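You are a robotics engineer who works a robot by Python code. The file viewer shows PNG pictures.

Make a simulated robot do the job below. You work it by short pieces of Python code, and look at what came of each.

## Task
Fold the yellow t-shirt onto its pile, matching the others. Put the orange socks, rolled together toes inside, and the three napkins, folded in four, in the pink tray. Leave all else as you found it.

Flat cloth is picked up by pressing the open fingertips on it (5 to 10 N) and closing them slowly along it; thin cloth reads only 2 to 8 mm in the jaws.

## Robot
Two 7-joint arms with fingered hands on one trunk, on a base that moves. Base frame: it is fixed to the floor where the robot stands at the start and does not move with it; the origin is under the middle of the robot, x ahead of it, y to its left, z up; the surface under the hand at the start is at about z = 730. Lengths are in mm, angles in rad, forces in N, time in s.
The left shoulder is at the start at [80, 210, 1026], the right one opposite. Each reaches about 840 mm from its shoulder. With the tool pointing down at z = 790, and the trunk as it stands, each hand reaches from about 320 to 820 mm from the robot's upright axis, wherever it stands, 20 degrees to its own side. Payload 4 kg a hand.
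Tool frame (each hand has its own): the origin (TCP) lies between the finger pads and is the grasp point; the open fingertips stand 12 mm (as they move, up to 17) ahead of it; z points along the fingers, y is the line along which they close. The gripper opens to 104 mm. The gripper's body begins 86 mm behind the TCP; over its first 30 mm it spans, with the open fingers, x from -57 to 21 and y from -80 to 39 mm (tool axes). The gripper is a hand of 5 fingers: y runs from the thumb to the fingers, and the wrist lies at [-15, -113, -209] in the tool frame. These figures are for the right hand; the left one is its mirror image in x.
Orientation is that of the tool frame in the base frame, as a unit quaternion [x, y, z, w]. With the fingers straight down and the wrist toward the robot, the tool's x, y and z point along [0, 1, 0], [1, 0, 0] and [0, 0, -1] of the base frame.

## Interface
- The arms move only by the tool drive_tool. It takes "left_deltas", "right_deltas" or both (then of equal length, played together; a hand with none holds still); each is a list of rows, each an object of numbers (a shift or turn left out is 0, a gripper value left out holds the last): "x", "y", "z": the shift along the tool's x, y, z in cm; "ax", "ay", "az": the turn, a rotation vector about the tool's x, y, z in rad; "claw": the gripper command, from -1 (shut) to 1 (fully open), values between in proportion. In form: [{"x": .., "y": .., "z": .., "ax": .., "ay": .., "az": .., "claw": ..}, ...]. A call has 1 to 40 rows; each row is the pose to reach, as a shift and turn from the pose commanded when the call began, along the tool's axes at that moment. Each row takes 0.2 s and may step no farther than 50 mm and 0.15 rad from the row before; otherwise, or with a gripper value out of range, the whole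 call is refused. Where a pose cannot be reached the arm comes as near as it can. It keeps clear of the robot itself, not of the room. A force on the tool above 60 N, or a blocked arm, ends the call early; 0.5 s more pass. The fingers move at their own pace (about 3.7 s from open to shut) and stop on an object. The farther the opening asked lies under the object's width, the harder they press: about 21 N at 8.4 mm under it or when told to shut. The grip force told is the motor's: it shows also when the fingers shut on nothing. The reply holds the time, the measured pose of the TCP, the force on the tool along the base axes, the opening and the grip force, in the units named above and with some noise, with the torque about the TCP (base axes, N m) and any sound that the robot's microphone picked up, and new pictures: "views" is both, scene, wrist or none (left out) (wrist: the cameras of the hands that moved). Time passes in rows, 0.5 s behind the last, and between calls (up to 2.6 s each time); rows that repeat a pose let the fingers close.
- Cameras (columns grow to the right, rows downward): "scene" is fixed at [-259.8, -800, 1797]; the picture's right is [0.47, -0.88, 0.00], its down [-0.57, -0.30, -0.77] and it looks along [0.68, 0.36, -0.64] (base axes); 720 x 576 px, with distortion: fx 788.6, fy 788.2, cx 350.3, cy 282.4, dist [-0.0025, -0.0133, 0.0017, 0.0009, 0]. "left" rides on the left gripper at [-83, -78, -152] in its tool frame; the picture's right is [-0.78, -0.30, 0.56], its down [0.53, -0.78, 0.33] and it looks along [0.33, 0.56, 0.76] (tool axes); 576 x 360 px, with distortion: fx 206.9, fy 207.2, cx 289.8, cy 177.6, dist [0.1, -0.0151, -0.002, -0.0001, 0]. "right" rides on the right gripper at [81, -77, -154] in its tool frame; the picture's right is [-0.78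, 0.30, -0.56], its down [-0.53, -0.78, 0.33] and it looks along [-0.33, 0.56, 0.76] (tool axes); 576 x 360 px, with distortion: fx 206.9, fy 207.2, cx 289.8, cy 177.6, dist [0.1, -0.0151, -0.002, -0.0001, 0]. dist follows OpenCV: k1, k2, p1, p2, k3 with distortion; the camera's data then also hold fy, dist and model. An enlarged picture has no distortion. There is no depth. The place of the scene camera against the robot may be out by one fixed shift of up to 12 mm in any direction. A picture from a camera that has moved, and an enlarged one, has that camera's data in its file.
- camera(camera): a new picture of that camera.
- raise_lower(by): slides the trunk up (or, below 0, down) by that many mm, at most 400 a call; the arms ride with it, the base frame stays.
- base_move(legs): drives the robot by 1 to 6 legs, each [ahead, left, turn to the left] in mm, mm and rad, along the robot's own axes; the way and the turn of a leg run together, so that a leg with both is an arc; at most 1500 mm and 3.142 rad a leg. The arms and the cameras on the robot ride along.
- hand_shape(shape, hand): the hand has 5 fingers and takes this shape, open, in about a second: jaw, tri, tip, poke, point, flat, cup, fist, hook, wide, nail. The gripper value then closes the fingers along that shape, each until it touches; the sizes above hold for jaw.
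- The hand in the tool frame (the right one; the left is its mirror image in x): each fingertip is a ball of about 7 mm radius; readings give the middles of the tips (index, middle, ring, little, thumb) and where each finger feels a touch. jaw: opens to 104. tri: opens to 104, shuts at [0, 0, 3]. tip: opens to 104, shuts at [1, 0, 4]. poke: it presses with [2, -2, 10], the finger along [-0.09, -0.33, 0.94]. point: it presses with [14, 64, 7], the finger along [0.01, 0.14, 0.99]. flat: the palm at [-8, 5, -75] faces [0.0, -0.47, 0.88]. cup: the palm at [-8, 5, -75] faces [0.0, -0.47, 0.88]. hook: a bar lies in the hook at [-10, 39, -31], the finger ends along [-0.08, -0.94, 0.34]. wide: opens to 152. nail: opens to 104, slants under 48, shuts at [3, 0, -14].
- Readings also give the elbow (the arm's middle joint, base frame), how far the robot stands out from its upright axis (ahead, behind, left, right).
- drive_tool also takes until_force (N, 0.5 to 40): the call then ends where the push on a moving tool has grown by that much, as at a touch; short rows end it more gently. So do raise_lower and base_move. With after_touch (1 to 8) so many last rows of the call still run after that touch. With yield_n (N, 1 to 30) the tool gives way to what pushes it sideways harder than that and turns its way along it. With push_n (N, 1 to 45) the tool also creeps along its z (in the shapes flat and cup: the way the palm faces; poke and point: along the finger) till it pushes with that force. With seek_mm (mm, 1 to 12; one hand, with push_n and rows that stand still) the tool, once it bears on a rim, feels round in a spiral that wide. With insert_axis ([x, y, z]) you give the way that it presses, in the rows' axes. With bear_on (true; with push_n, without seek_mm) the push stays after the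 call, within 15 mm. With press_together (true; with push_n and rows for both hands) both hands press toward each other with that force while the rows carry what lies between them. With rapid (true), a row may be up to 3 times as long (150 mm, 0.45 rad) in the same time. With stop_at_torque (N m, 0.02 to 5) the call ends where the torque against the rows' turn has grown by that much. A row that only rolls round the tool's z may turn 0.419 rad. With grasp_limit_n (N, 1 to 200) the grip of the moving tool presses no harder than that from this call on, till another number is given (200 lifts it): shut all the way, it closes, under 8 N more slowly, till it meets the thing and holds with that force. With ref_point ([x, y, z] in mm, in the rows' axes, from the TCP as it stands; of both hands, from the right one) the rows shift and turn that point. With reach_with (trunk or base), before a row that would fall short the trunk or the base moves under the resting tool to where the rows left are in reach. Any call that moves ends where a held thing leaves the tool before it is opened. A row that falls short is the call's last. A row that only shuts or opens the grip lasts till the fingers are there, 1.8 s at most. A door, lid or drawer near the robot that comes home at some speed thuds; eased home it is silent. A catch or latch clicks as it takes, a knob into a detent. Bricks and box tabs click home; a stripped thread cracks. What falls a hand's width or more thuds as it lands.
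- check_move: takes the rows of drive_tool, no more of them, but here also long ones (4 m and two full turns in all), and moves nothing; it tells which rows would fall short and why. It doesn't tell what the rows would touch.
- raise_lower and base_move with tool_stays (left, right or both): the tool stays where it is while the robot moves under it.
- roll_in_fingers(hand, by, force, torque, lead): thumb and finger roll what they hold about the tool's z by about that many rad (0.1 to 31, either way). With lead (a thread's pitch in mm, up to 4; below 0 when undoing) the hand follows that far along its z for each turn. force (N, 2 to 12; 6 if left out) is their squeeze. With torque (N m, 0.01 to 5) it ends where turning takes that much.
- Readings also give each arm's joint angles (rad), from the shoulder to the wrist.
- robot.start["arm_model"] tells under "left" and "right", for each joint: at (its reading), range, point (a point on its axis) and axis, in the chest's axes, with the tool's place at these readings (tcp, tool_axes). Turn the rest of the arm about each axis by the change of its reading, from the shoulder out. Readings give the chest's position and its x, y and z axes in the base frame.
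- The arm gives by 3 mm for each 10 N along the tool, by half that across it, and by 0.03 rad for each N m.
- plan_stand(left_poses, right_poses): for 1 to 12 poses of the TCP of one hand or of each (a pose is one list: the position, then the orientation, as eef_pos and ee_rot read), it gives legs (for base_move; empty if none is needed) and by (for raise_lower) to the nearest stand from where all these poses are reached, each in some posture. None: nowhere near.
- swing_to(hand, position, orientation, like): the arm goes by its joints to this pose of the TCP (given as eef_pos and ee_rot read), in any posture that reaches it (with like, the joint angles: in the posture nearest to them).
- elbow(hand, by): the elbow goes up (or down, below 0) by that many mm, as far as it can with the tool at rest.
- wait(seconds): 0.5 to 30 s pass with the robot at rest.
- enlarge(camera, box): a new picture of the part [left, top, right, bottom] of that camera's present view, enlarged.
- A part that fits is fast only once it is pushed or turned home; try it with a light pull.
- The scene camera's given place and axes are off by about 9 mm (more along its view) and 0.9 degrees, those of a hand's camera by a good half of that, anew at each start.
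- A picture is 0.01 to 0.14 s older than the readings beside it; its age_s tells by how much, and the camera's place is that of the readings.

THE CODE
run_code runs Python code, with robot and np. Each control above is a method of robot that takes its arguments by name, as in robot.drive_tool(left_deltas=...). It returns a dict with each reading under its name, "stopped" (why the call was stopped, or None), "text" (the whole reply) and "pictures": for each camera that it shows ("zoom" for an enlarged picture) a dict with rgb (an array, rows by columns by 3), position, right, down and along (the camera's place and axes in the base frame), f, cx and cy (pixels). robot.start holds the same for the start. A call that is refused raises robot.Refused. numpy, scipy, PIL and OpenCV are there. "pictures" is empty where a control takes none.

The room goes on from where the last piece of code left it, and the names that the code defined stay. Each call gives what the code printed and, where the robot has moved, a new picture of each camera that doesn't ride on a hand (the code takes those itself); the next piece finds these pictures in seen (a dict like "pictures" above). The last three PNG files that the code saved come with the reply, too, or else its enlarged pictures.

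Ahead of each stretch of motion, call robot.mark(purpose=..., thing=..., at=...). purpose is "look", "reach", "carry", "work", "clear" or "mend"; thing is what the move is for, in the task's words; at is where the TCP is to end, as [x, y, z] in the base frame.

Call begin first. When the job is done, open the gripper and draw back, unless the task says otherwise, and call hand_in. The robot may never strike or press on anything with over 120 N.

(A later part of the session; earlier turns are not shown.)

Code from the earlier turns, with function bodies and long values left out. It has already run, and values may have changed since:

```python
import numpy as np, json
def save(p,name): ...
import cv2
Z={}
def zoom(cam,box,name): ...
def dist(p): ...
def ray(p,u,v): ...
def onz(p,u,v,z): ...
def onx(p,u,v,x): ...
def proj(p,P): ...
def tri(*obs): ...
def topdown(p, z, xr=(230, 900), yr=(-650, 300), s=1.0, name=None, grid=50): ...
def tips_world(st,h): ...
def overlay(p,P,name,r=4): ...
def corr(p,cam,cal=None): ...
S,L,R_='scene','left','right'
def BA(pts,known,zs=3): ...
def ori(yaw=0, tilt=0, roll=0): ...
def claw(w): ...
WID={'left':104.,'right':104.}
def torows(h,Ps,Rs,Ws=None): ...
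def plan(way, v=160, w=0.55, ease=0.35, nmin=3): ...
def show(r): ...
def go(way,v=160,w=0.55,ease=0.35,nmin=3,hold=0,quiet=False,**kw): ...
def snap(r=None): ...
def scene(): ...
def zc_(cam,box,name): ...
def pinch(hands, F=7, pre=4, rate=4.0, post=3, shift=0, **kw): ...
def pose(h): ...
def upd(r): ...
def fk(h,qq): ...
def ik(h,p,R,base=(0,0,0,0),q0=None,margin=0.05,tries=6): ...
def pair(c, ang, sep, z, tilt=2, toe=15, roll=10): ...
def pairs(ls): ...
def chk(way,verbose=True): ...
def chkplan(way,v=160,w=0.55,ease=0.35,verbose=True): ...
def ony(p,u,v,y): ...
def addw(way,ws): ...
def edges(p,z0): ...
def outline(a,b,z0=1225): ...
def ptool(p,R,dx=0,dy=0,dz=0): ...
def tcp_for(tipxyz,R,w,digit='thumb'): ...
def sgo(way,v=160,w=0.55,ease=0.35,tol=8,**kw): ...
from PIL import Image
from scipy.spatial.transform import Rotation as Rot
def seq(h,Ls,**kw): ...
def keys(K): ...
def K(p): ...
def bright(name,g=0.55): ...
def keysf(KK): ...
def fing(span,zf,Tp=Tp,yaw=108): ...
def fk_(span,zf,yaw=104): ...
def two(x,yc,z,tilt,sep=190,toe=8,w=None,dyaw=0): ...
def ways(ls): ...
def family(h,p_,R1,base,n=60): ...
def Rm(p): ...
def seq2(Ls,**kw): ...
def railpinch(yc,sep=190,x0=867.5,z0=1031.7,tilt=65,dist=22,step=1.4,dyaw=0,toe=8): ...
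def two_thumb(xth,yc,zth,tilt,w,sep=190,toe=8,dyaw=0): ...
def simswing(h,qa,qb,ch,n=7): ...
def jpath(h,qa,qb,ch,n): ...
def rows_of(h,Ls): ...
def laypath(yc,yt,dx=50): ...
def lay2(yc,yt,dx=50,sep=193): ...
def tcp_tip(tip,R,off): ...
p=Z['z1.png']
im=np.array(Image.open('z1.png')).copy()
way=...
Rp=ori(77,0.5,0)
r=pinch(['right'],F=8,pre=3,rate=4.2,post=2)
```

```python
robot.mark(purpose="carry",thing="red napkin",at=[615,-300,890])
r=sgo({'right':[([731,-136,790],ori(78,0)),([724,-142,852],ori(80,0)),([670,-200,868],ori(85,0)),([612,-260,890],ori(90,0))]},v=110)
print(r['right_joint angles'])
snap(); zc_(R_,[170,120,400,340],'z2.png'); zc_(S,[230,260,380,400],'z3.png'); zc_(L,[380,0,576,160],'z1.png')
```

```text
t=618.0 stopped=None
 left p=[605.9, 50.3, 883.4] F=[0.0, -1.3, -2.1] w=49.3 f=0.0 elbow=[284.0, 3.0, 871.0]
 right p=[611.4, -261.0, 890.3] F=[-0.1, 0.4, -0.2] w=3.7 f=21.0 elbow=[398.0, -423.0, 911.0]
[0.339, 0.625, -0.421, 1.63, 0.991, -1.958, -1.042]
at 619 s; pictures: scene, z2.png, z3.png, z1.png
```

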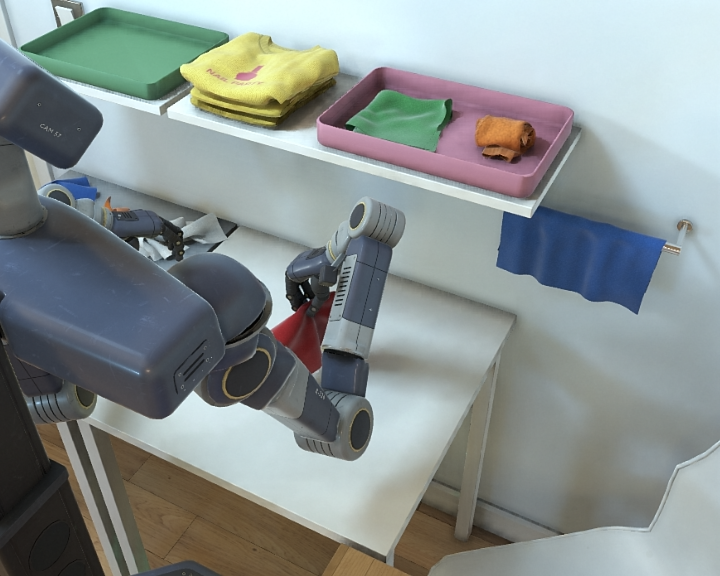

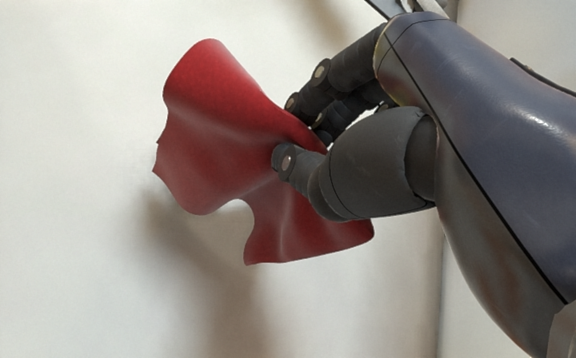

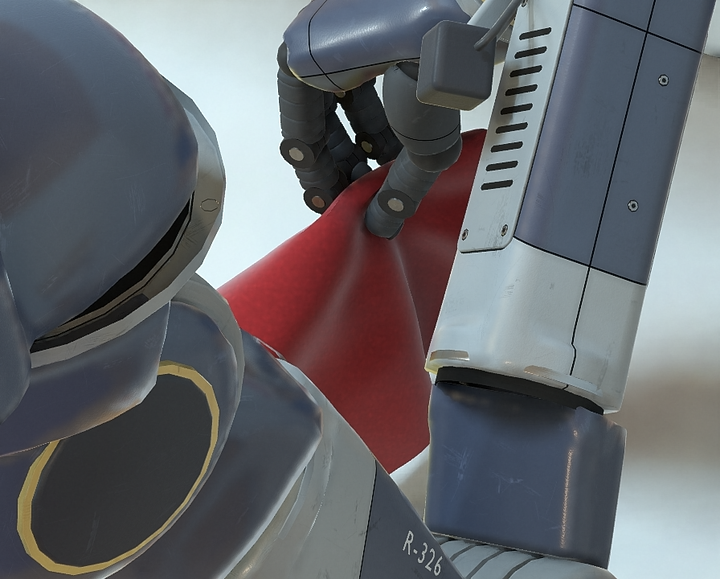

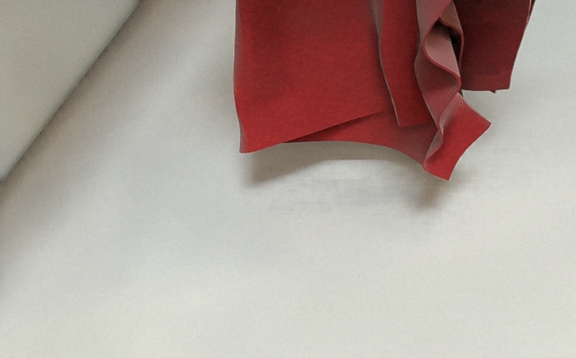

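```python
zc_(L,[470,0,570,90],'z1.png'); bright('z1.png',1.5); zc_(R_,[200,140,330,290],'z2.png'); bright('z2.png',1.4)
```

```text
at 620 s; pictures: z1.png, z2.png
```

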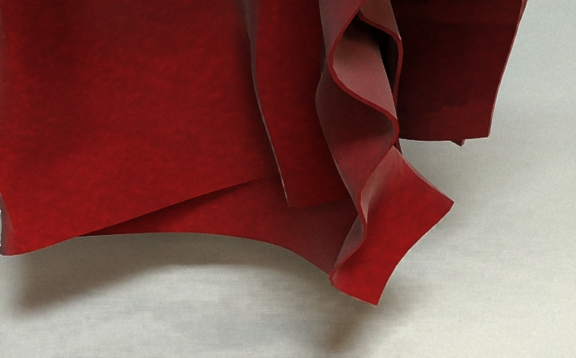

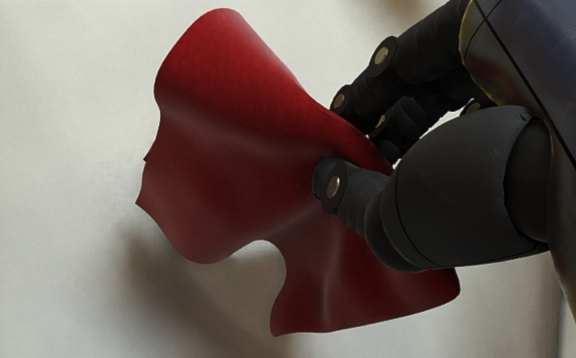

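```python
robot.mark(purpose="look",thing="red napkin",at=[600,10,870])
r=sgo({'left':[([600,10,865],ori(-56,26),50)]},v=100)
snap(); print(proj(Z['left'],[[611,-261,900],[611,-261,770],[540,-261,830],[690,-261,830]]))
c=proj(Z['left'],[605,-255,835])[0]
zc_(L,[int(c[0]-70),int(c[1]-65),int(c[0]+70),int(c[1]+65)],'z1.png'); bright('z1.png',1.5)
```

```text
t=622.0 stopped=None
 left p=[599.6, 10.3, 865.1] F=[0.8, -0.7, -0.7] w=49.3 f=0.1 elbow=[298.0, 1.0, 873.0]
 right p=[611.7, -260.7, 890.1] F=[-0.4, 0.1, -0.2] w=3.7 f=20.9 elbow=[398.0, -423.0, 911.0]
[[353.55  41.69]
 [390.4  113.08]
 [428.98  55.95]
 [333.89 104.29]]
at 622 s; pictures: scene, l.png, r.png, z1.png
```

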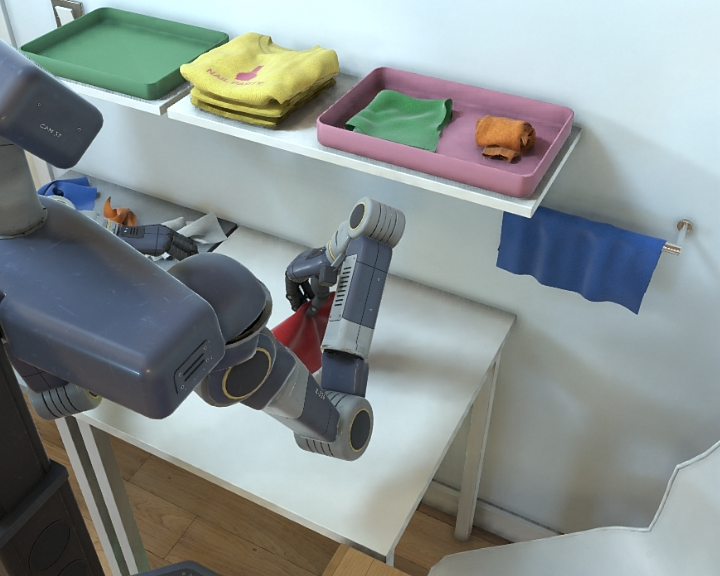

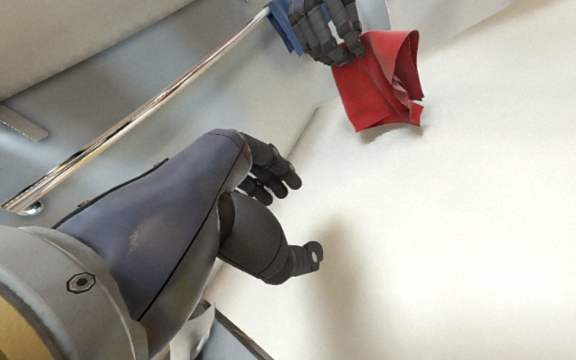

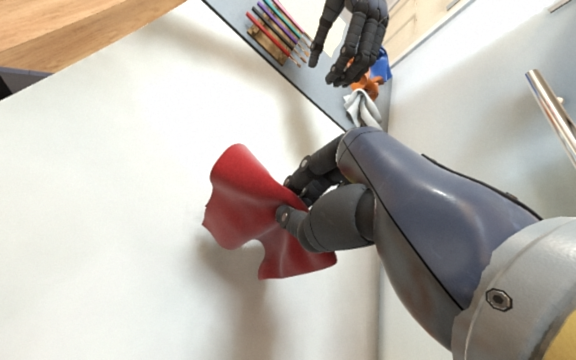

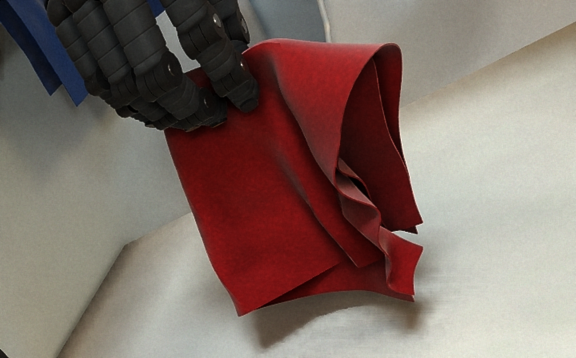

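```python
zc_(L,[372,62,436,134],'z1.png'); bright('z1.png',2.0)
im=Image.open('z1.png'); im=im.resize((im.width*2,im.height*2),Image.LANCZOS); im.save('z1.png')
```

```text
at 622 s; pictures: z1.png
```

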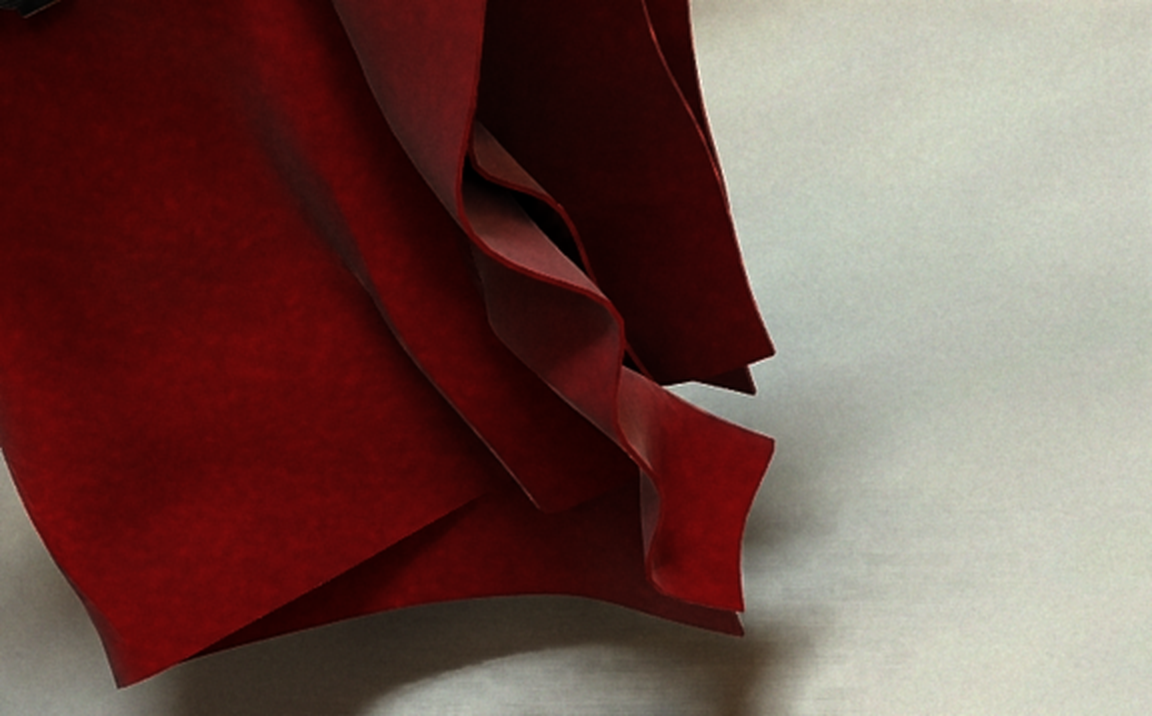

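```python
p=Z['z1.png']; zc_(R_,[180,120,380,300],'z2.png'); q_=Z['z2.png']
for n,(u,v) in dict(inner=(372,317),far=(60,344),right_near=(387,177),right_near2=(377,197)).items(): print(n,[ony(p,u,v,y).round() for y in (-240,-260,-280)])
print(tri((p,387,177),(Z['right'],205,205)),tri((p,377,197),(Z['right'],202,224)))
print([onz(Z['right'],259,279,z).round() for z in (760,780,800)],[onz(Z['right'],335,262,z).round() for z in (880,900)])
# way to the tray, checked with the trunk's rise taken off
way={'right':[([612,-290,1060],ori(90,0)),([640,-340,1085],ori(90,2)),([720,-400,1082],ori(90,4)),([797,-420,1062],ori(90,4)),([797,-418,1035],ori(90,2)),([798,-378,995],ori(90,0)),([799,-338,958],ori(90,0)),([799,-312,940],ori(90,0))]}
print(chkplan(way))
```

```text
inner [array([ 574., -240.,  741.]), array([ 580., -260.,  727.]), array([ 587., -280.,  713.])]
far [array([ 671., -240.,  768.]), array([ 684., -260.,  755.]), array([ 697., -280.,  742.])]
right_near [array([ 555., -240.,  787.]), array([ 560., -260.,  776.]), array([ 566., -280.,  764.])]
right_near2 [array([ 559., -240.,  782.]), array([ 565., -260.,  771.]), array([ 571., -280.,  759.])]
(array([ 557. , -252.6,  780.2]), [1.2, 1.2]) (array([ 566.9, -269.8,  764.7]), [0.8, 0.8])
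[array([ 667., -299.,  760.]), array([ 657., -302.,  780.]), array([ 648., -305.,  800.])] [array([ 682., -275.,  880.]), array([ 663., -283.,  900.])]
True
at 622 s; pictures: scene, z2.png
```

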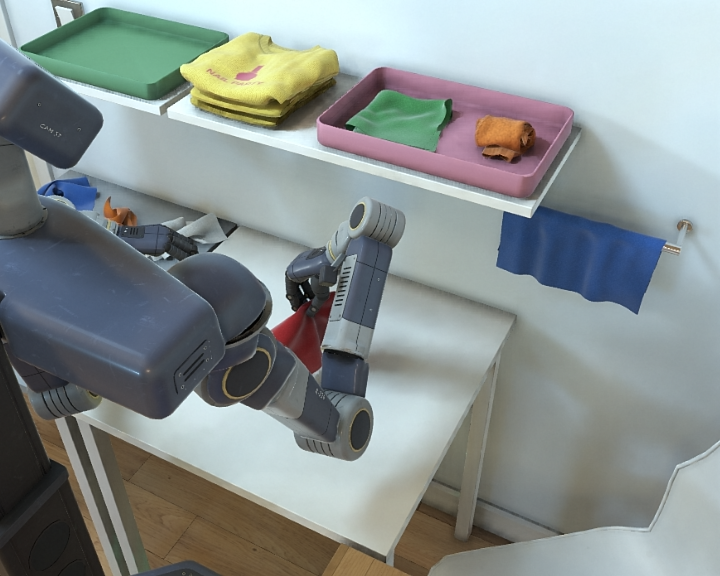

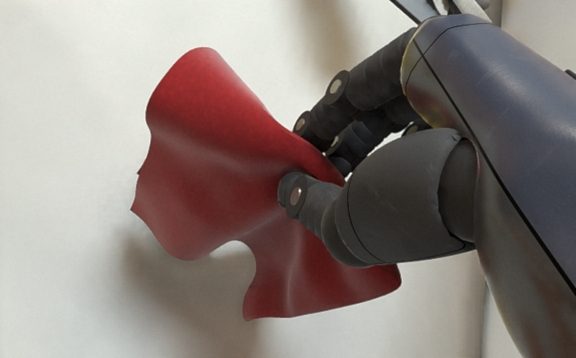

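```python
robot.mark(purpose="carry",thing="red napkin",at=[799,-312,1200])
way={'right':[([598,-275,960],ori(90,2)),([600,-300,1085],ori(90,4))]}
rest=[([650,-350,1088],ori(90,4)),([720,-400,1085],ori(90,4)),([797,-420,1070],ori(90,4)),([797,-418,1035],ori(90,2)),([798,-378,995],ori(90,0)),([799,-338,958],ori(90,0)),([799,-312,940],ori(90,0))]
ok=chkplan({'right':way['right']+rest}); print(ok)
if ok:
    r=sgo(way,v=150); print(r['right_joint angles'],r['stands out'])
    r=upd(robot.raise_lower(by=260)); show(r)
    snap()
```

```text
True
t=625.0 stopped=None
 left p=[599.7, 10.1, 865.3] F=[1.3, 0.1, -1.8] w=49.3 f=0.1 elbow=[298.0, 1.0, 873.0]
 right p=[599.1, -299.5, 1085.8] F=[-0.9, -0.6, 0.7] w=3.7 f=21.4 elbow=[450.0, -568.0, 1077.0]
[0.747, 1.321, -0.792, 1.609, 1.831, -1.812, -0.649] [490.0, 270.0, 390.0, 490.0]
t=628.5 stopped=None
 left p=[599.7, 9.9, 1124.6] F=[0.0, -1.7, -1.3] w=49.3 f=0.1 elbow=[297.0, 2.0, 1133.0]
 right p=[599.4, -299.8, 1345.0] F=[0.3, 0.4, -0.3] w=3.7 f=21.0 elbow=[449.0, -568.0, 1336.0]
at 629 s; pictures: scene, l.png, r.png
```

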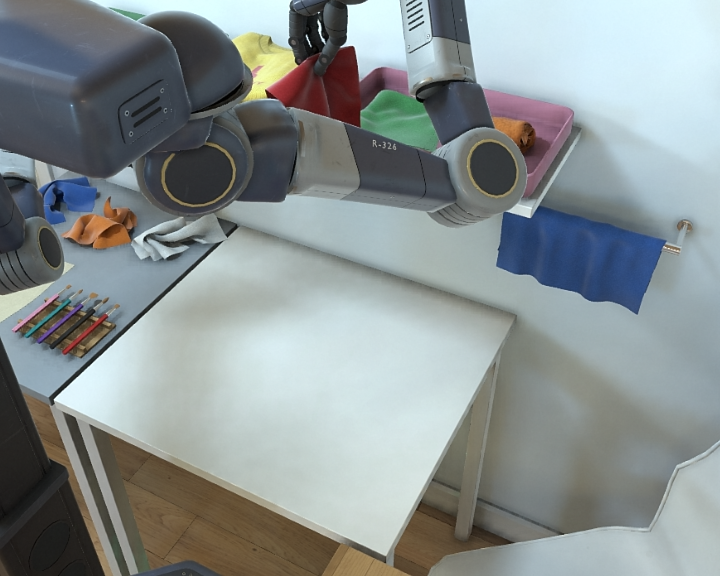

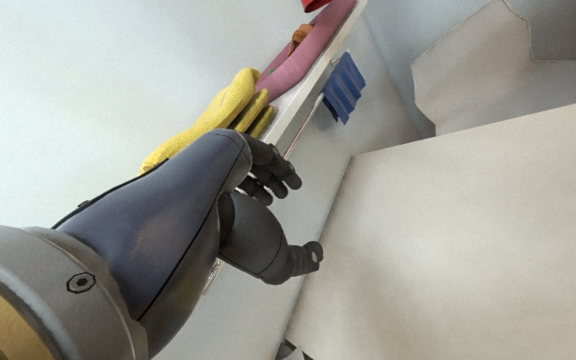

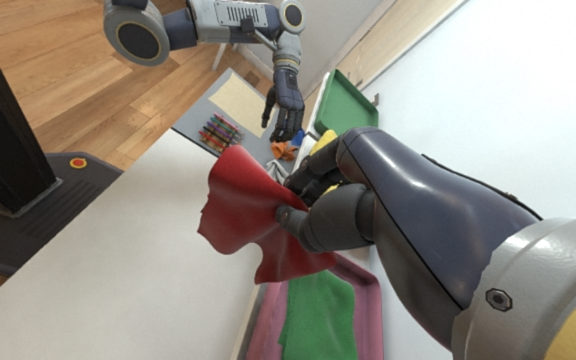

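```python
way={'right':[([650,-345,1348],ori(90,4)),([725,-392,1346],ori(90,4)),([795,-412,1335],ori(90,4)),([797,-414,1305],ori(90,3))]}
r=sgo(way,v=130)
snap(); zc_(S,[340,20,500,170],'z3.png'); zc_(R_,[170,120,400,350],'z2.png')
```

```text
t=634.3 stopped=None
 left p=[600.3, 9.8, 1125.2] F=[1.4, -1.3, -0.4] w=49.3 f=0.1 elbow=[296.0, 2.0, 1133.0]
 right p=[796.6, -413.9, 1304.3] F=[-0.8, -1.5, 1.5] w=3.7 f=20.6 elbow=[519.0, -494.0, 1436.0]
at 635 s; pictures: scene, r.png, z3.png, z2.png
```

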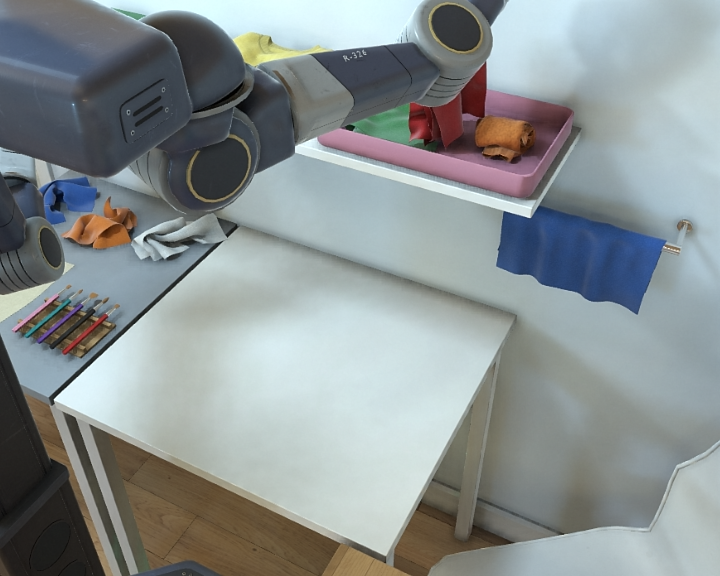

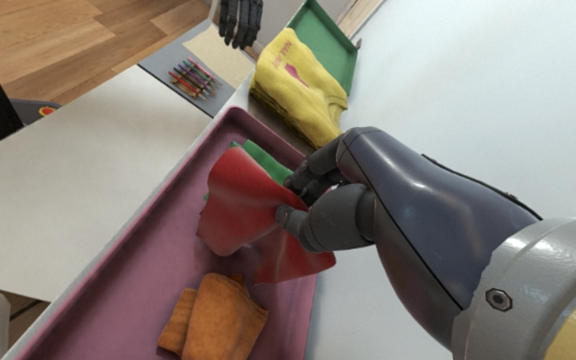

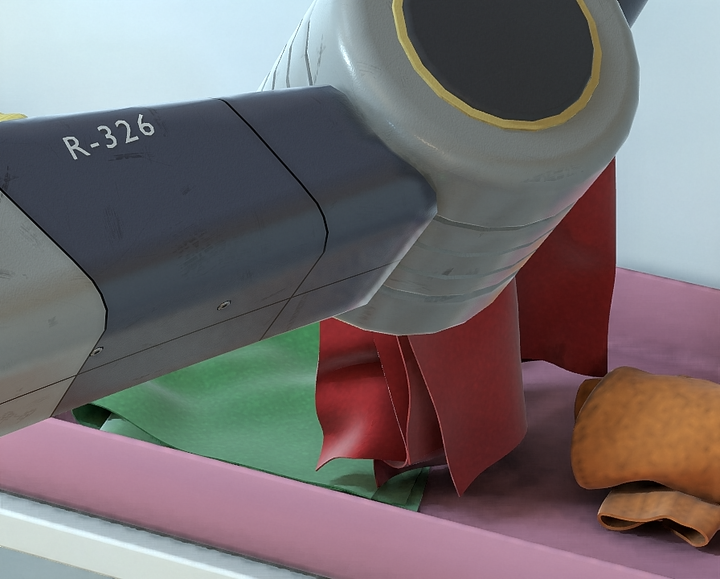

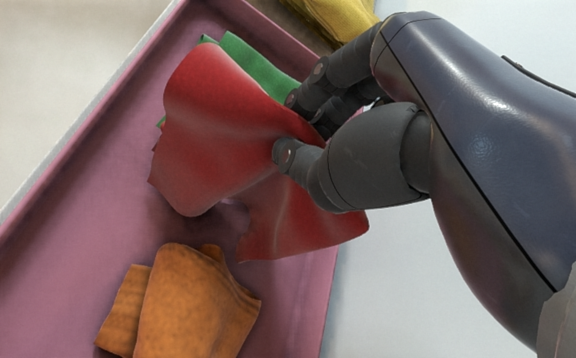

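```python
way={'right':[([797,-385,1297],ori(90,2)),([798,-353,1277],ori(90,1)),([799,-323,1244],ori(90,0)),([799,-303,1214],ori(90,0)),([799,-296,1198],ori(90,0))]}
r=sgo(way,v=70)
snap(); zc_(S,[340,50,500,180],'z3.png'); zc_(R_,[110,120,400,360],'z2.png'); topdown(Z['right'],1180,(690,950),(-470,-210),2.5,'td.png',50)
```

```text
t=638.6 stopped=None
 left p=[600.3, 10.2, 1125.1] F=[1.2, -1.3, -0.3] w=49.3 f=0.1 elbow=[295.0, 3.0, 1134.0]
 right p=[798.5, -295.8, 1198.1] F=[-1.5, -0.1, 1.2] w=3.7 f=21.1 elbow=[521.0, -475.0, 1365.0]
at 639 s; pictures: scene, z3.png, z2.png, td.png
```

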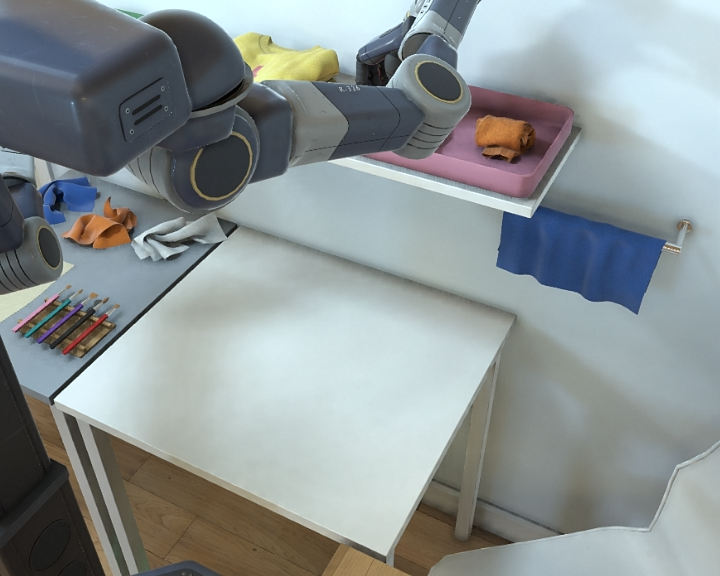

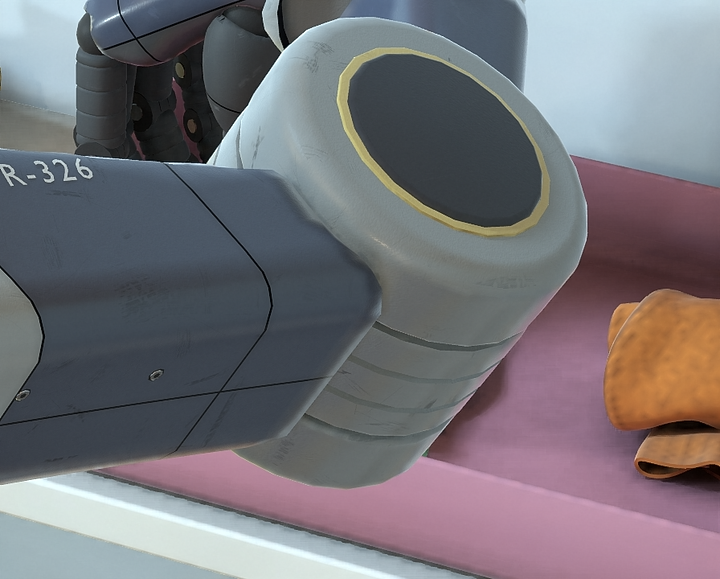

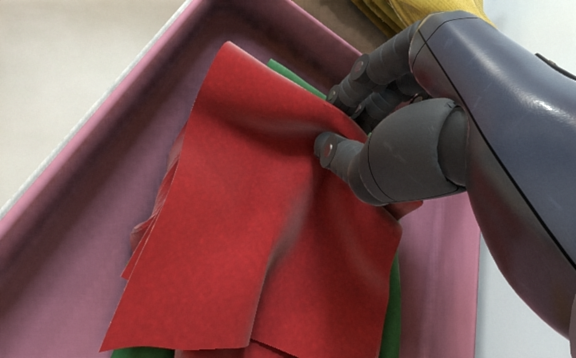

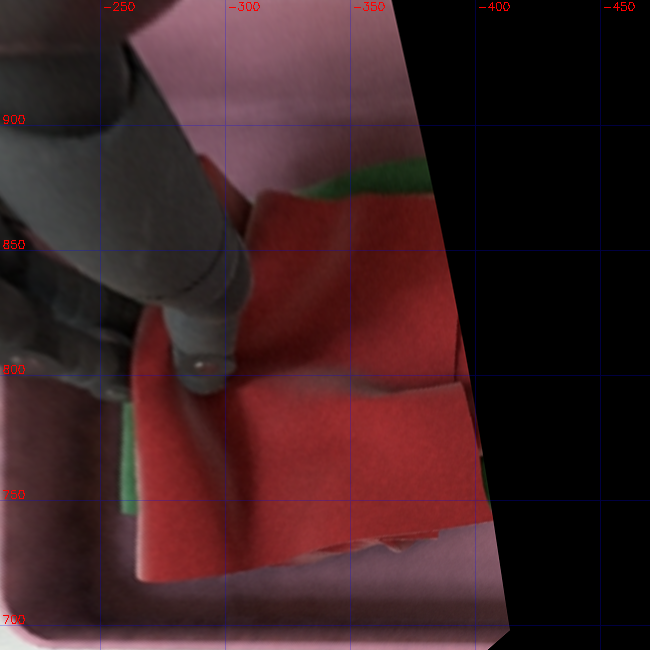

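```python
robot.mark(purpose="clear",thing="red napkin",at=[790,-290,1275])
KK=[(0,(798.5,-305.3,1195.5),90,0,4),(3,(798.5,-304,1194),90,0,16),(4,(798.5,-288,1197),90,0,16),(3,(798.5,-281,1212),90,0,17),(3,(798,-284,1238),90,0,24),(3,(792,-325,1272),90,0,36)]
r=seq('right',keys(KK))
snap(); zc_(R_,[130,130,400,360],'z2.png'); topdown(Z['right'],1185,(690,950),(-470,-210),2.5,'td.png',50); zc_(S,[340,50,500,180],'z3.png')
```

```text
t=642.3 stopped=None
 left p=[600.4, 10.3, 1125.1] F=[1.2, -1.3, -0.8] w=49.3 f=0.1 elbow=[296.0, 3.0, 1133.0]
 right p=[792.4, -300.0, 1274.5] F=[-0.6, 0.2, -0.6] w=35.9 f=0.1 elbow=[523.0, -482.0, 1400.0]
at 642 s; pictures: scene, z2.png, td.png, z3.png
```

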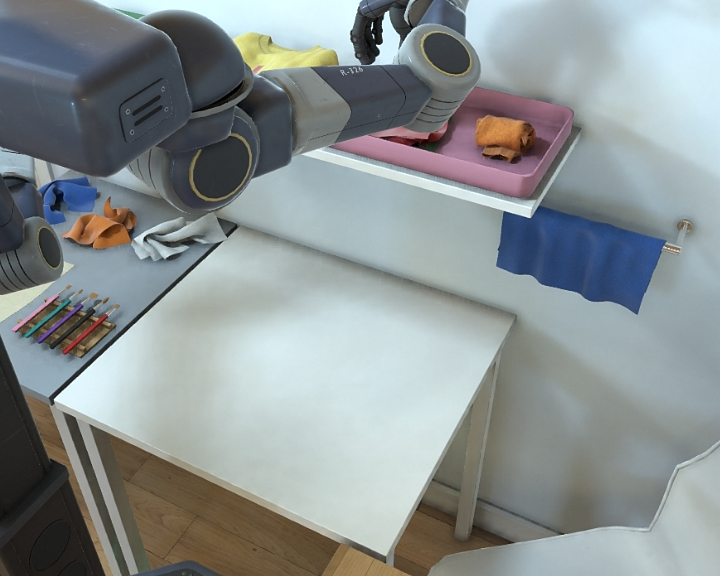

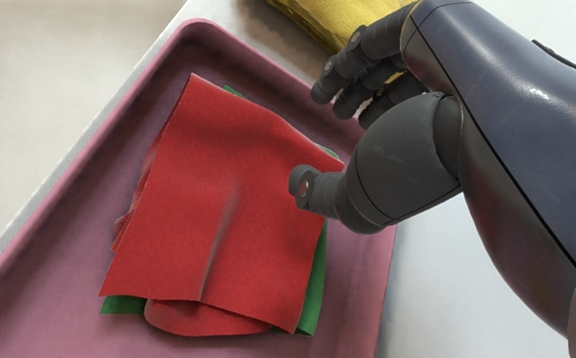

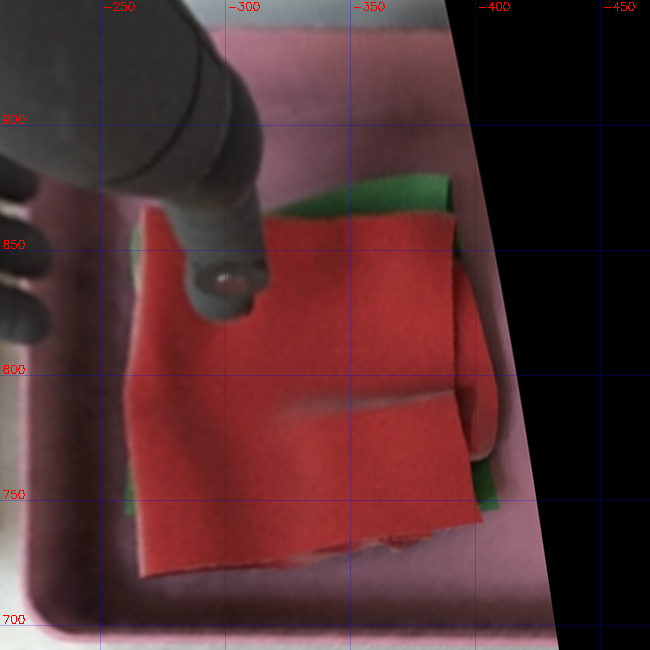

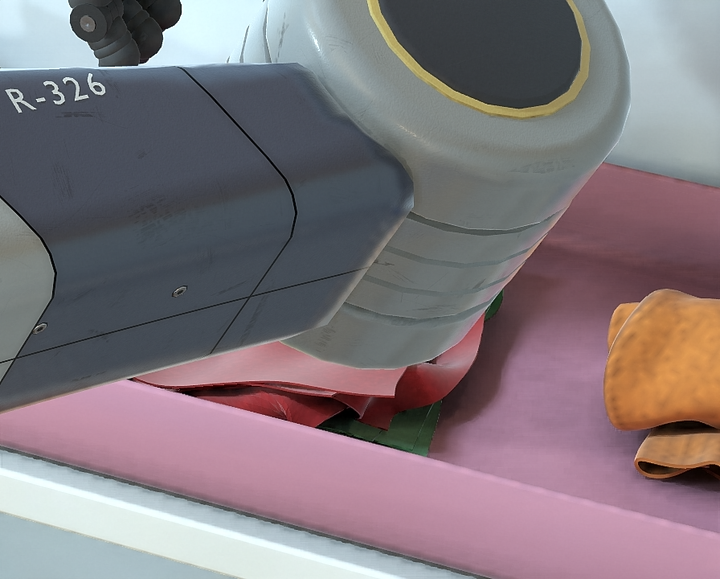

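```python
zc_(S,[480,180,700,330],'z3.png')
p=Z['z3.png']
print(robot.start.keys() if hasattr(robot.start,'keys') else '')
print(robot.start['text'][:1500])
ycb=-633
for base in [(169,-153,-25,140),(169,-153,-35,140),(195,-165,-20,140),(195,-165,-30,140),(195,-165,-30,60)]:
    for dy in (0,-8):
        t=two(867.5,ycb,1031.7,65,dyaw=dy)
        print(base,dy,[ik(h,t[h][0],t[h][1],base,q0=q0,tries=2) for h,q0 in (('left',[-0.3,0.8,0.9,0.8,0.97,-0.55,-1.2]),('right',[-0.2,0.6,-0.39,1.33,-1.15,-0.42,1.27]))])
```

```text
dict_keys(['stopped', 'text', 'clock', 'left_eef_pos', 'left_ee_rot', 'left_ft_force', 'left_ft_torque', 'left_gripper_width', 'left_finger_force', 'left_shape', 'left_fingertips', 'left_joint angles', 'left_elbow', 'right_eef_pos', 'right_ee_rot', 'right_ft_force', 'right_ft_torque', 'right_gripper_width', 'right_finger_force', 'right_shape', 'right_fingertips', 'right_joint angles', 'right_elbow', 'trunk travel left (down, up)', 'robot x, y, heading', 'stands out', 'chest position', 'chest axes', 'pictures', 'arm_model'])
clock: 0.0
left_eef_pos: [424.9, -51.7, 901.5]
left_ee_rot: [0.707, 0.707, 0.0, 0.0]
left_ft_force: [0.0, 0.0, 0.0]
left_ft_torque: [0.0, 0.0, 0.0]
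left_gripper_width: 103.6
left_finger_force: 0.0
left_shape: jaw
left_fingertips: [[-5.5, 58.1, 2.7], [11.2, 59.3, 4.5], [27.5, 59.8, 0.4], [43.0, 57.3, -19.5], [0.4, -58.9, 1.8]]
left_joint angles: [-1.44, 1.173, 0.815, 1.782, -1.194, -1.698, -0.024]
left_elbow: [101.0, -61.0, 897.0]
right_eef_pos: [391.5, -458.8, 877.7]
right_ee_rot: [0.706, 0.708, -0.001, -0.002]
right_ft_force: [0.0, 0.0, 0.0]
right_ft_torque: [0.0, 0.0, 0.0]
right_gripper_width: 103.6
right_finger_force: 0.0
right_shape: jaw
right_fingertips: [[4.8, 57.5, 3.4], [-11.1, 58.9, 4.3], [-28.0, 58.7, 0.0], [-43.1, 57.0, -19.3], [0.2, -58.6, 2.2]]
right_joint angles: [1.562, 1.084, -0.827, 1.833, 1.203, -1.702, -0.075]
right_elbow: [67.0, -469.0, 873.0]
trunk travel left (down, up): [-401.0, 439.0]
robot x, y, heading: [-2.1, 1.6, -0.006]
stands out: [500.0, 270.0, 280.0, 540.0]
chest position: [1.6, -2.1, 1025.5]
chest axes: [[1.0, 0.0, -0.0016], [0.0, 1.0, 0.0021], [0.0016, -0.0021, 1.0]]
(169, -153, -25, 140) 0 [(np.float64(2.0), array([-0.6 ,  1.29,  0.54,  0.08,  0.62,  0.94, -1.14]), array([ 464., -243., 1064.])), (np.float64(34.5), array([ 0.25,  1.31, -0.45,  0.08, -0.66,  0.77,  1.11]), array([ 367., -562., 1070.]))]
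(169, -153, -25, 140) -8 [(np.float64(0.0), array([-0.65,  1.13,  0.54,  0.41,  0.63,  0.66, -1.16]), array([ 444., -233., 1022.])), (np.float64(18.1), array([ 0.22,  1.29, -0.25,  0.08, -0.77,  0.69,  1.01]), array([ 374., -550., 1064.]))]
(169, -153, -35, 140) 0 [(np.float64(0.0), array([-0.61,  1.07,  0.68,  0.59,  0.66,  0.75, -1.31]), array([ 431., -269., 1007.])), (np.float64(60.7), array([ 0.04,  1.33, -0.78,  0.08, -0.29,  0.64,  1.05]), array([ 335., -554., 1080.]))]
(169, -153, -35, 140) -8 [(np.float64(0.0), array([-0.62,  0.98,  0.68,  0.77,  0.69,  0.52, -1.3 ]), array([ 423., -256.,  985.])), (np.float64(45.8), array([ 0.  ,  1.32, -0.52,  0.08, -0.44,  0.57,  0.95]), array([ 342., -541., 1073.]))]
(195, -165, -20, 140) 0 [(np.float64(0.0), array([-0.73,  1.26,  0.56,  0.14,  0.62,  0.94, -1.17]), array([ 465., -245., 1057.])), (np.float64(3.7), array([ 0.38,  1.28, -0.22,  0.08, -0.93,  0.93,  1.14]), array([ 404., -579., 1061.]))]
(195, -165, -20, 140) -8 [(np.float64(0.0), array([-0.77,  1.11,  0.56,  0.47,  0.65,  0.65, -1.2 ]), array([ 445., -233., 1015.])), (np.float64(0.0), array([ 0.39,  1.11, -0.22,  0.41, -0.97,  0.69,  1.22]), array([ 387., -565., 1014.]))]
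(195, -165, -30, 140) 0 [(np.float64(0.0), array([-0.74,  1.05,  0.69,  0.62,  0.67,  0.77, -1.34]), array([ 435., -266., 1003.])), (np.float64(26.2), array([ 0.16,  1.3 , -0.37,  0.08, -0.75,  0.8 ,  1.11]), array([ 375., -569., 1067.]))]
(195, -165, -30, 140) -8 [(np.float64(0.0), array([-0.75,  0.97,  0.69,  0.8 ,  0.7 ,  0.53, -1.33]), array([ 427., -253.,  982.])), (np.float64(9.6), array([ 0.13,  1.29, -0.19,  0.08, -0.83,  0.72,  1.01]), array([ 382., -558., 1062.]))]
(195, -165, -30, 60) 0 [(np.float64(0.0), array([-0.8 ,  1.17,  0.79,  0.75,  0.71,  0.66, -1.56]), array([ 422., -287.,  954.])), (np.float64(16.1), array([ 0.17,  1.42, -0.34,  0.08, -0.87,  0.79,  1.27]), array([ 381., -577., 1022.]))]
(195, -165, -30, 60) -8 [(np.float64(0.0), array([-0.83,  1.12,  0.86,  0.91,  0.74,  0.41, -1.6 ]), array([ 411., -283.,  942.])), (np.float64(0.0), array([ 0.14,  1.39, -0.22,  0.14, -0.96,  0.68,  1.23]), array([ 386., -568., 1012.]))]
at 642 s; pictures: z3.png
```

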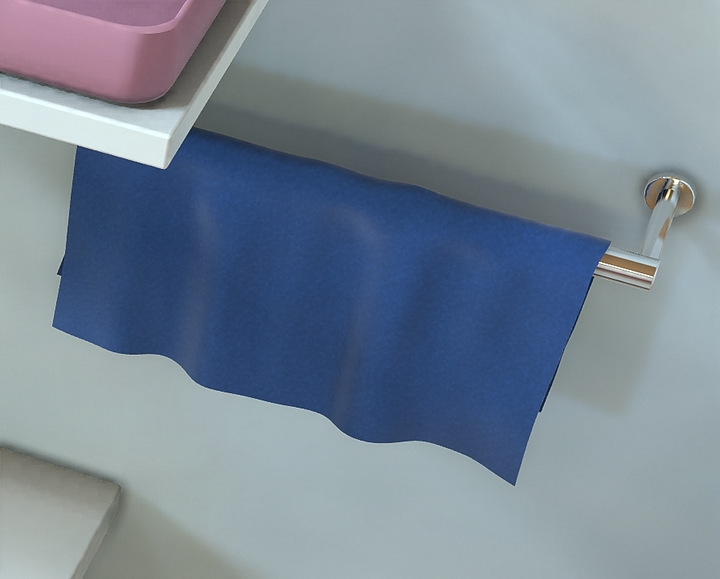

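```python
p=Z['z3.png']
print('top right',onx(p,609,241,863).round(),'front right',[onx(p,515,486,x).round() for x in (850,858)],'front left',[onx(p,52,326,x).round() for x in (850,858)])
print('back right',[onx(p,541,412,x).round() for x in (870,880)],'back left',[onx(p,58,275,x).round() for x in (870,880)],'rail end',onx(p,655,275,868).round())
sc=scene(); snap()
print('basket',[[onz(sc,u,v,z).round() for z in (500,700)] for u,v in ((677,467),(650,528),(430,572))])
print(tri((sc,677,467),(Z['left'],414,67)), tri((sc,650,528),(Z['left'],500,0)))
def reach(h,P,R,base):
    Rb=Rot.from_euler('z',base[2],degrees=True); sh=np.array([base[0],base[1],1024+base[3]])+Rb.apply([83,213 if h=='left' else -213,0])
    wr=np.array(P)+R.apply([15 if h=='left' else -15,-113,-209]); return np.linalg.norm(wr-sh)
for th in (-15,-20,-25,-30):
    for T in (40,90):
        for dy in (-8,-12,-16):
            t=two(867.5,-630,1031.7,65,sep=186,dyaw=dy)
            print(th,T,dy,[round(reach(h,*t[h],(198,-166,th,T))) for h in ('left','right')],end=' | ')
        print()
```

```text
top right [ 863. -764. 1048.] front right [array([ 850., -756.,  897.]), array([ 858., -756.,  891.])] front left [array([ 850., -506.,  910.]), array([ 858., -504.,  903.])]
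back right [array([ 870., -757.,  932.]), array([ 880., -757.,  925.])] back left [array([ 870., -500.,  929.]), array([ 880., -497.,  921.])] rail end [ 868. -788. 1032.]
basket [[array([ 918., -909.,  500.]), array([ 738., -890.,  700.])], [array([ 752., -890.,  500.]), array([ 598., -874.,  700.])], [array([ 482., -564.,  500.]), array([ 370., -598.,  700.])]]
(array([ 705.8, -886.7,  792.3]), [37.9, 37.9]) (array([ 485. , -864.2,  878.4]), [19.4, 19.4])
-15 40 -8 [570, 536] | -15 40 -12 [560, 525] | -15 40 -16 [552, 515] | 
-15 90 -8 [576, 542] | -15 90 -12 [567, 532] | -15 90 -16 [559, 522] | 
-20 40 -8 [551, 550] | -20 40 -12 [541, 540] | -20 40 -16 [533, 530] | 
-20 90 -8 [557, 557] | -20 90 -12 [548, 546] | -20 90 -16 [540, 537] | 
-25 40 -8 [532, 566] | -25 40 -12 [522, 556] | -25 40 -16 [514, 547] | 
-25 90 -8 [538, 572] | -25 90 -12 [529, 562] | -25 90 -16 [521, 553] | 
-30 40 -8 [512, 583] | -30 40 -12 [502, 573] | -30 40 -16 [494, 564] | 
-30 90 -8 [519, 589] | -30 90 -12 [509, 579] | -30 90 -16 [501, 570] |
at 642 s; pictures: l.png, r.png
```

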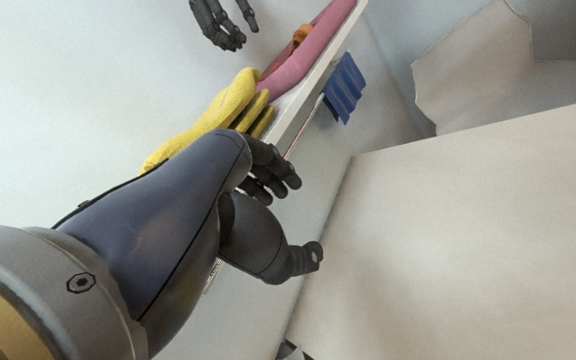

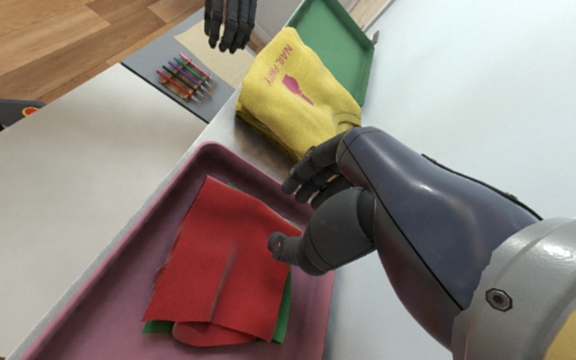

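```python
for a in ((677,467),(650,528),(719,443)):
    for b in ((498,0),(411,68),(420,108),(437,135),(527,20),(534,58)):
        P,e=tri((sc,*a),(Z['left'],*b))
        if e[0]<20: print(a,b,P.round(),e)
zc_(S,[400,400,720,576],'z3.png'); zc_(L,[340,0,576,170],'z1.png')
```

```text
(677, 467) (420, 108) [ 778. -893.  638.] [11.9, 11.9]
(650, 528) (437, 135) [ 762. -888.  468.] [12.5, 12.5]
(719, 443) (411, 68) [ 749. -934.  793.] [11.1, 11.1]
at 642 s; pictures: z3.png, z1.png
```

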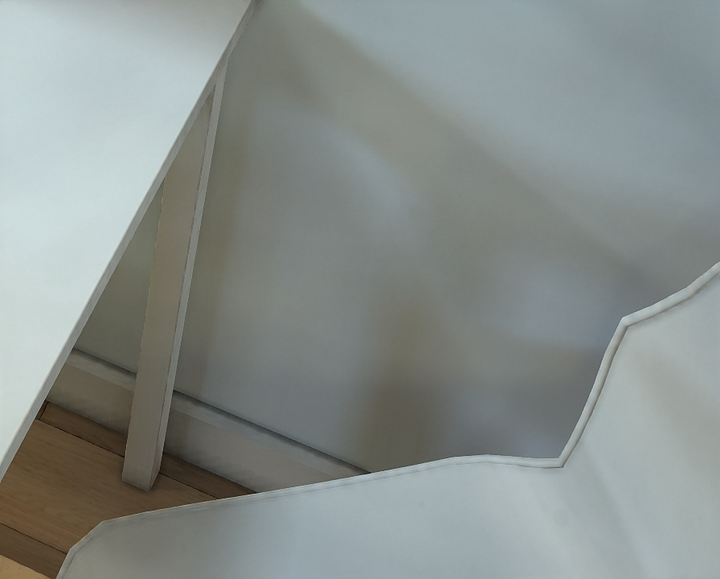

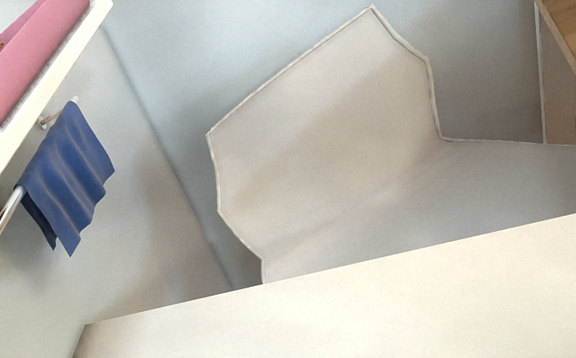

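```python
way1={'right':[([770,-335,1300],ori(82,6),42),([725,-385,1322],ori(66,16),48)],
      'left':[([600,-20,1190],ori(-45,30),50),([605,-70,1260],ori(-32,35),50)]}
way2={'right':[([725,-430,1328],ori(35,36),50),([745,-457,1330],ori(10,52),50)],
      'left':[([625,-165,1310],ori(-16,44),50),([655,-262,1330],ori(-4,52),50)]}
print(chkplan({h:way1[h]+way2[h] for h in way1}))
robot.mark(purpose="reach",thing="blue napkin",at=[867,-724,1032])
r=sgo(way1,v=170,w=0.7)
snap(); print(r['right_joint angles'],r['left_joint angles'])
zc_(R_,[0,40,200,240],'z2.png'); bright('z2.png',1.8)
```

```text
True
t=644.9 stopped=None
 left p=[604.2, -71.3, 1259.9] F=[-0.3, -3.0, 0.4] w=49.3 f=0.0 elbow=[252.0, 12.0, 1127.0]
 right p=[724.8, -384.9, 1321.4] F=[-1.0, 0.1, 0.1] w=47.3 f=0.3 elbow=[418.0, -592.0, 1331.0]
[0.883, 1.299, -0.874, 1.264, 1.784, -1.513, -0.826] [-1.101, 0.169, 1.147, 2.37, 0.522, -1.354, -0.499]
at 645 s; pictures: scene, l.png, r.png, z2.png
```

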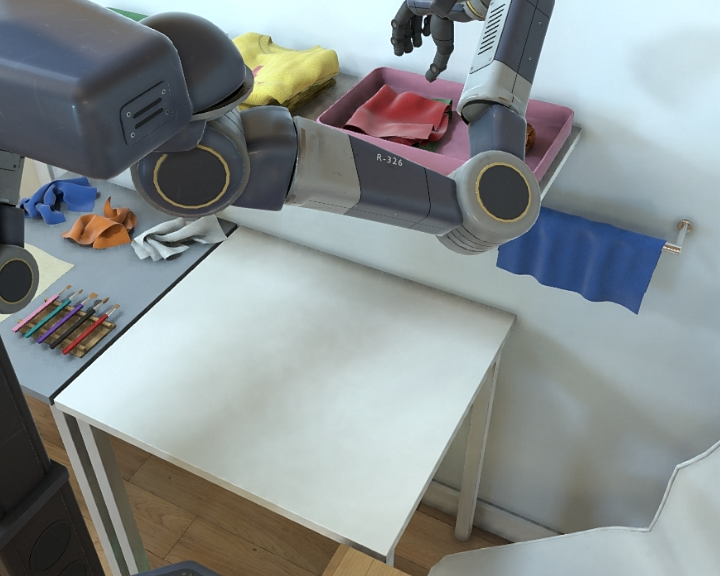

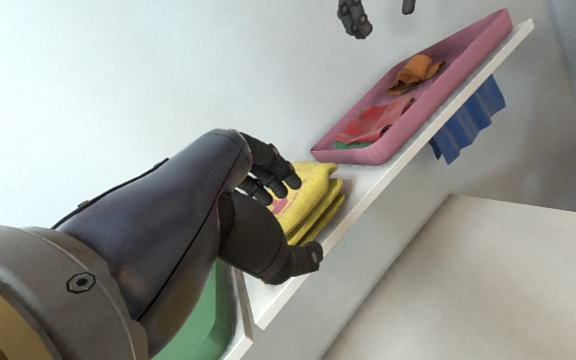

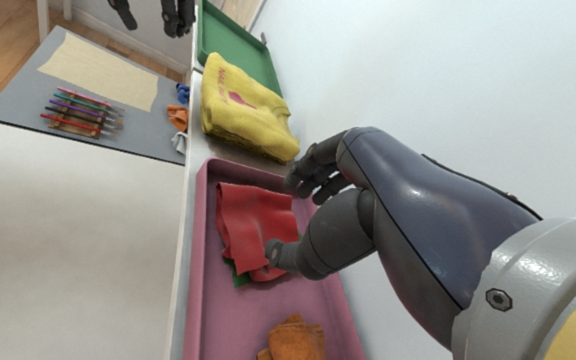

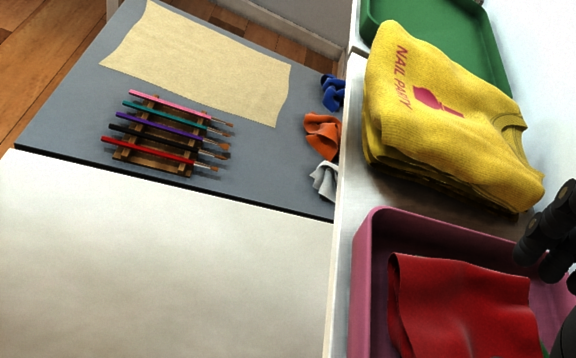

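```python
zc_(S,[335,70,465,174],'z3.png'); bright('z3.png',1.2); zc_(R_,[200,170,330,300],'z2.png'); bright('z2.png',1.4); zc_(L,[320,80,440,165],'z1.png'); bright('z1.png',1.4)
```

```text
at 645 s; pictures: z3.png, z2.png, z1.png
```

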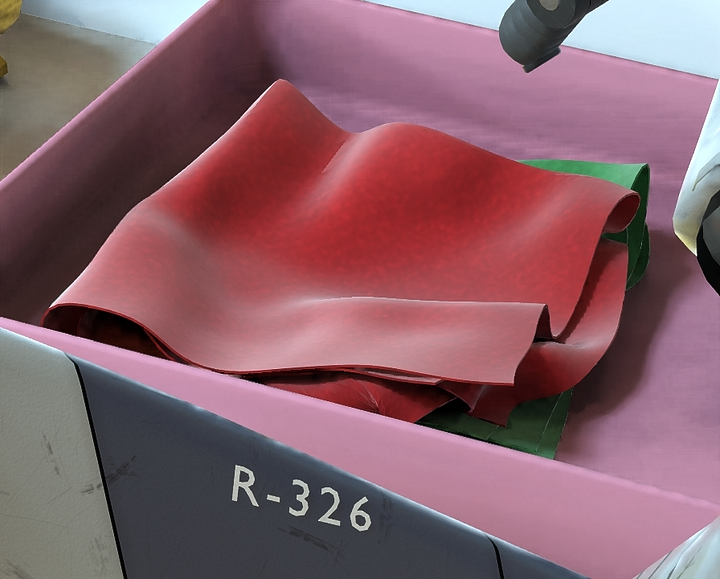

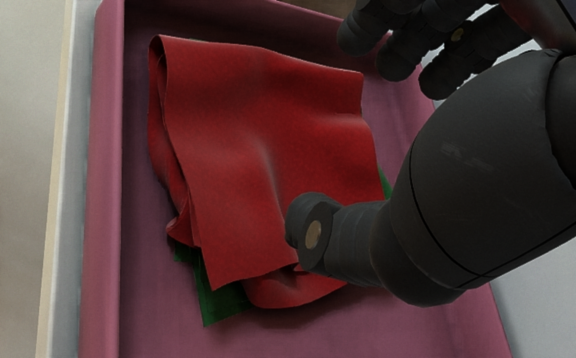

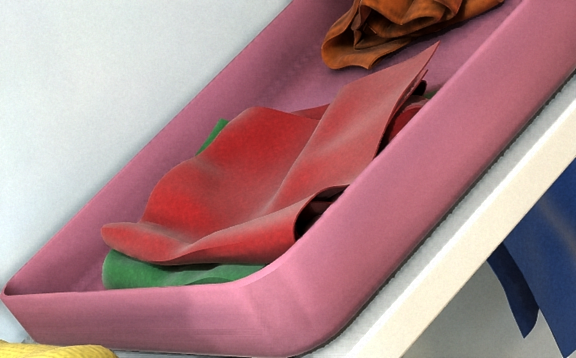

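```python
zc_(S,[375,105,460,160],'z3.png'); bright('z3.png',1.5); im=Image.open('z3.png'); im.resize((int(im.width*1.5),int(im.height*1.5)),Image.LANCZOS).save('z3b.png')
zc_(R_,[210,215,290,290],'z2.png'); bright('z2.png',2.0); im=Image.open('z2.png'); im.resize((int(im.width*1.6),int(im.height*1.6)),Image.LANCZOS).save('z2b.png')
zc_(L,[375,85,425,135],'z1.png'); bright('z1.png',1.8)
import os; os.utime('z3b.png'); os.utime('z2b.png'); os.utime('z1.png')
```

```text
at 645 s; pictures: z1.png, z2b.png, z3b.png
```

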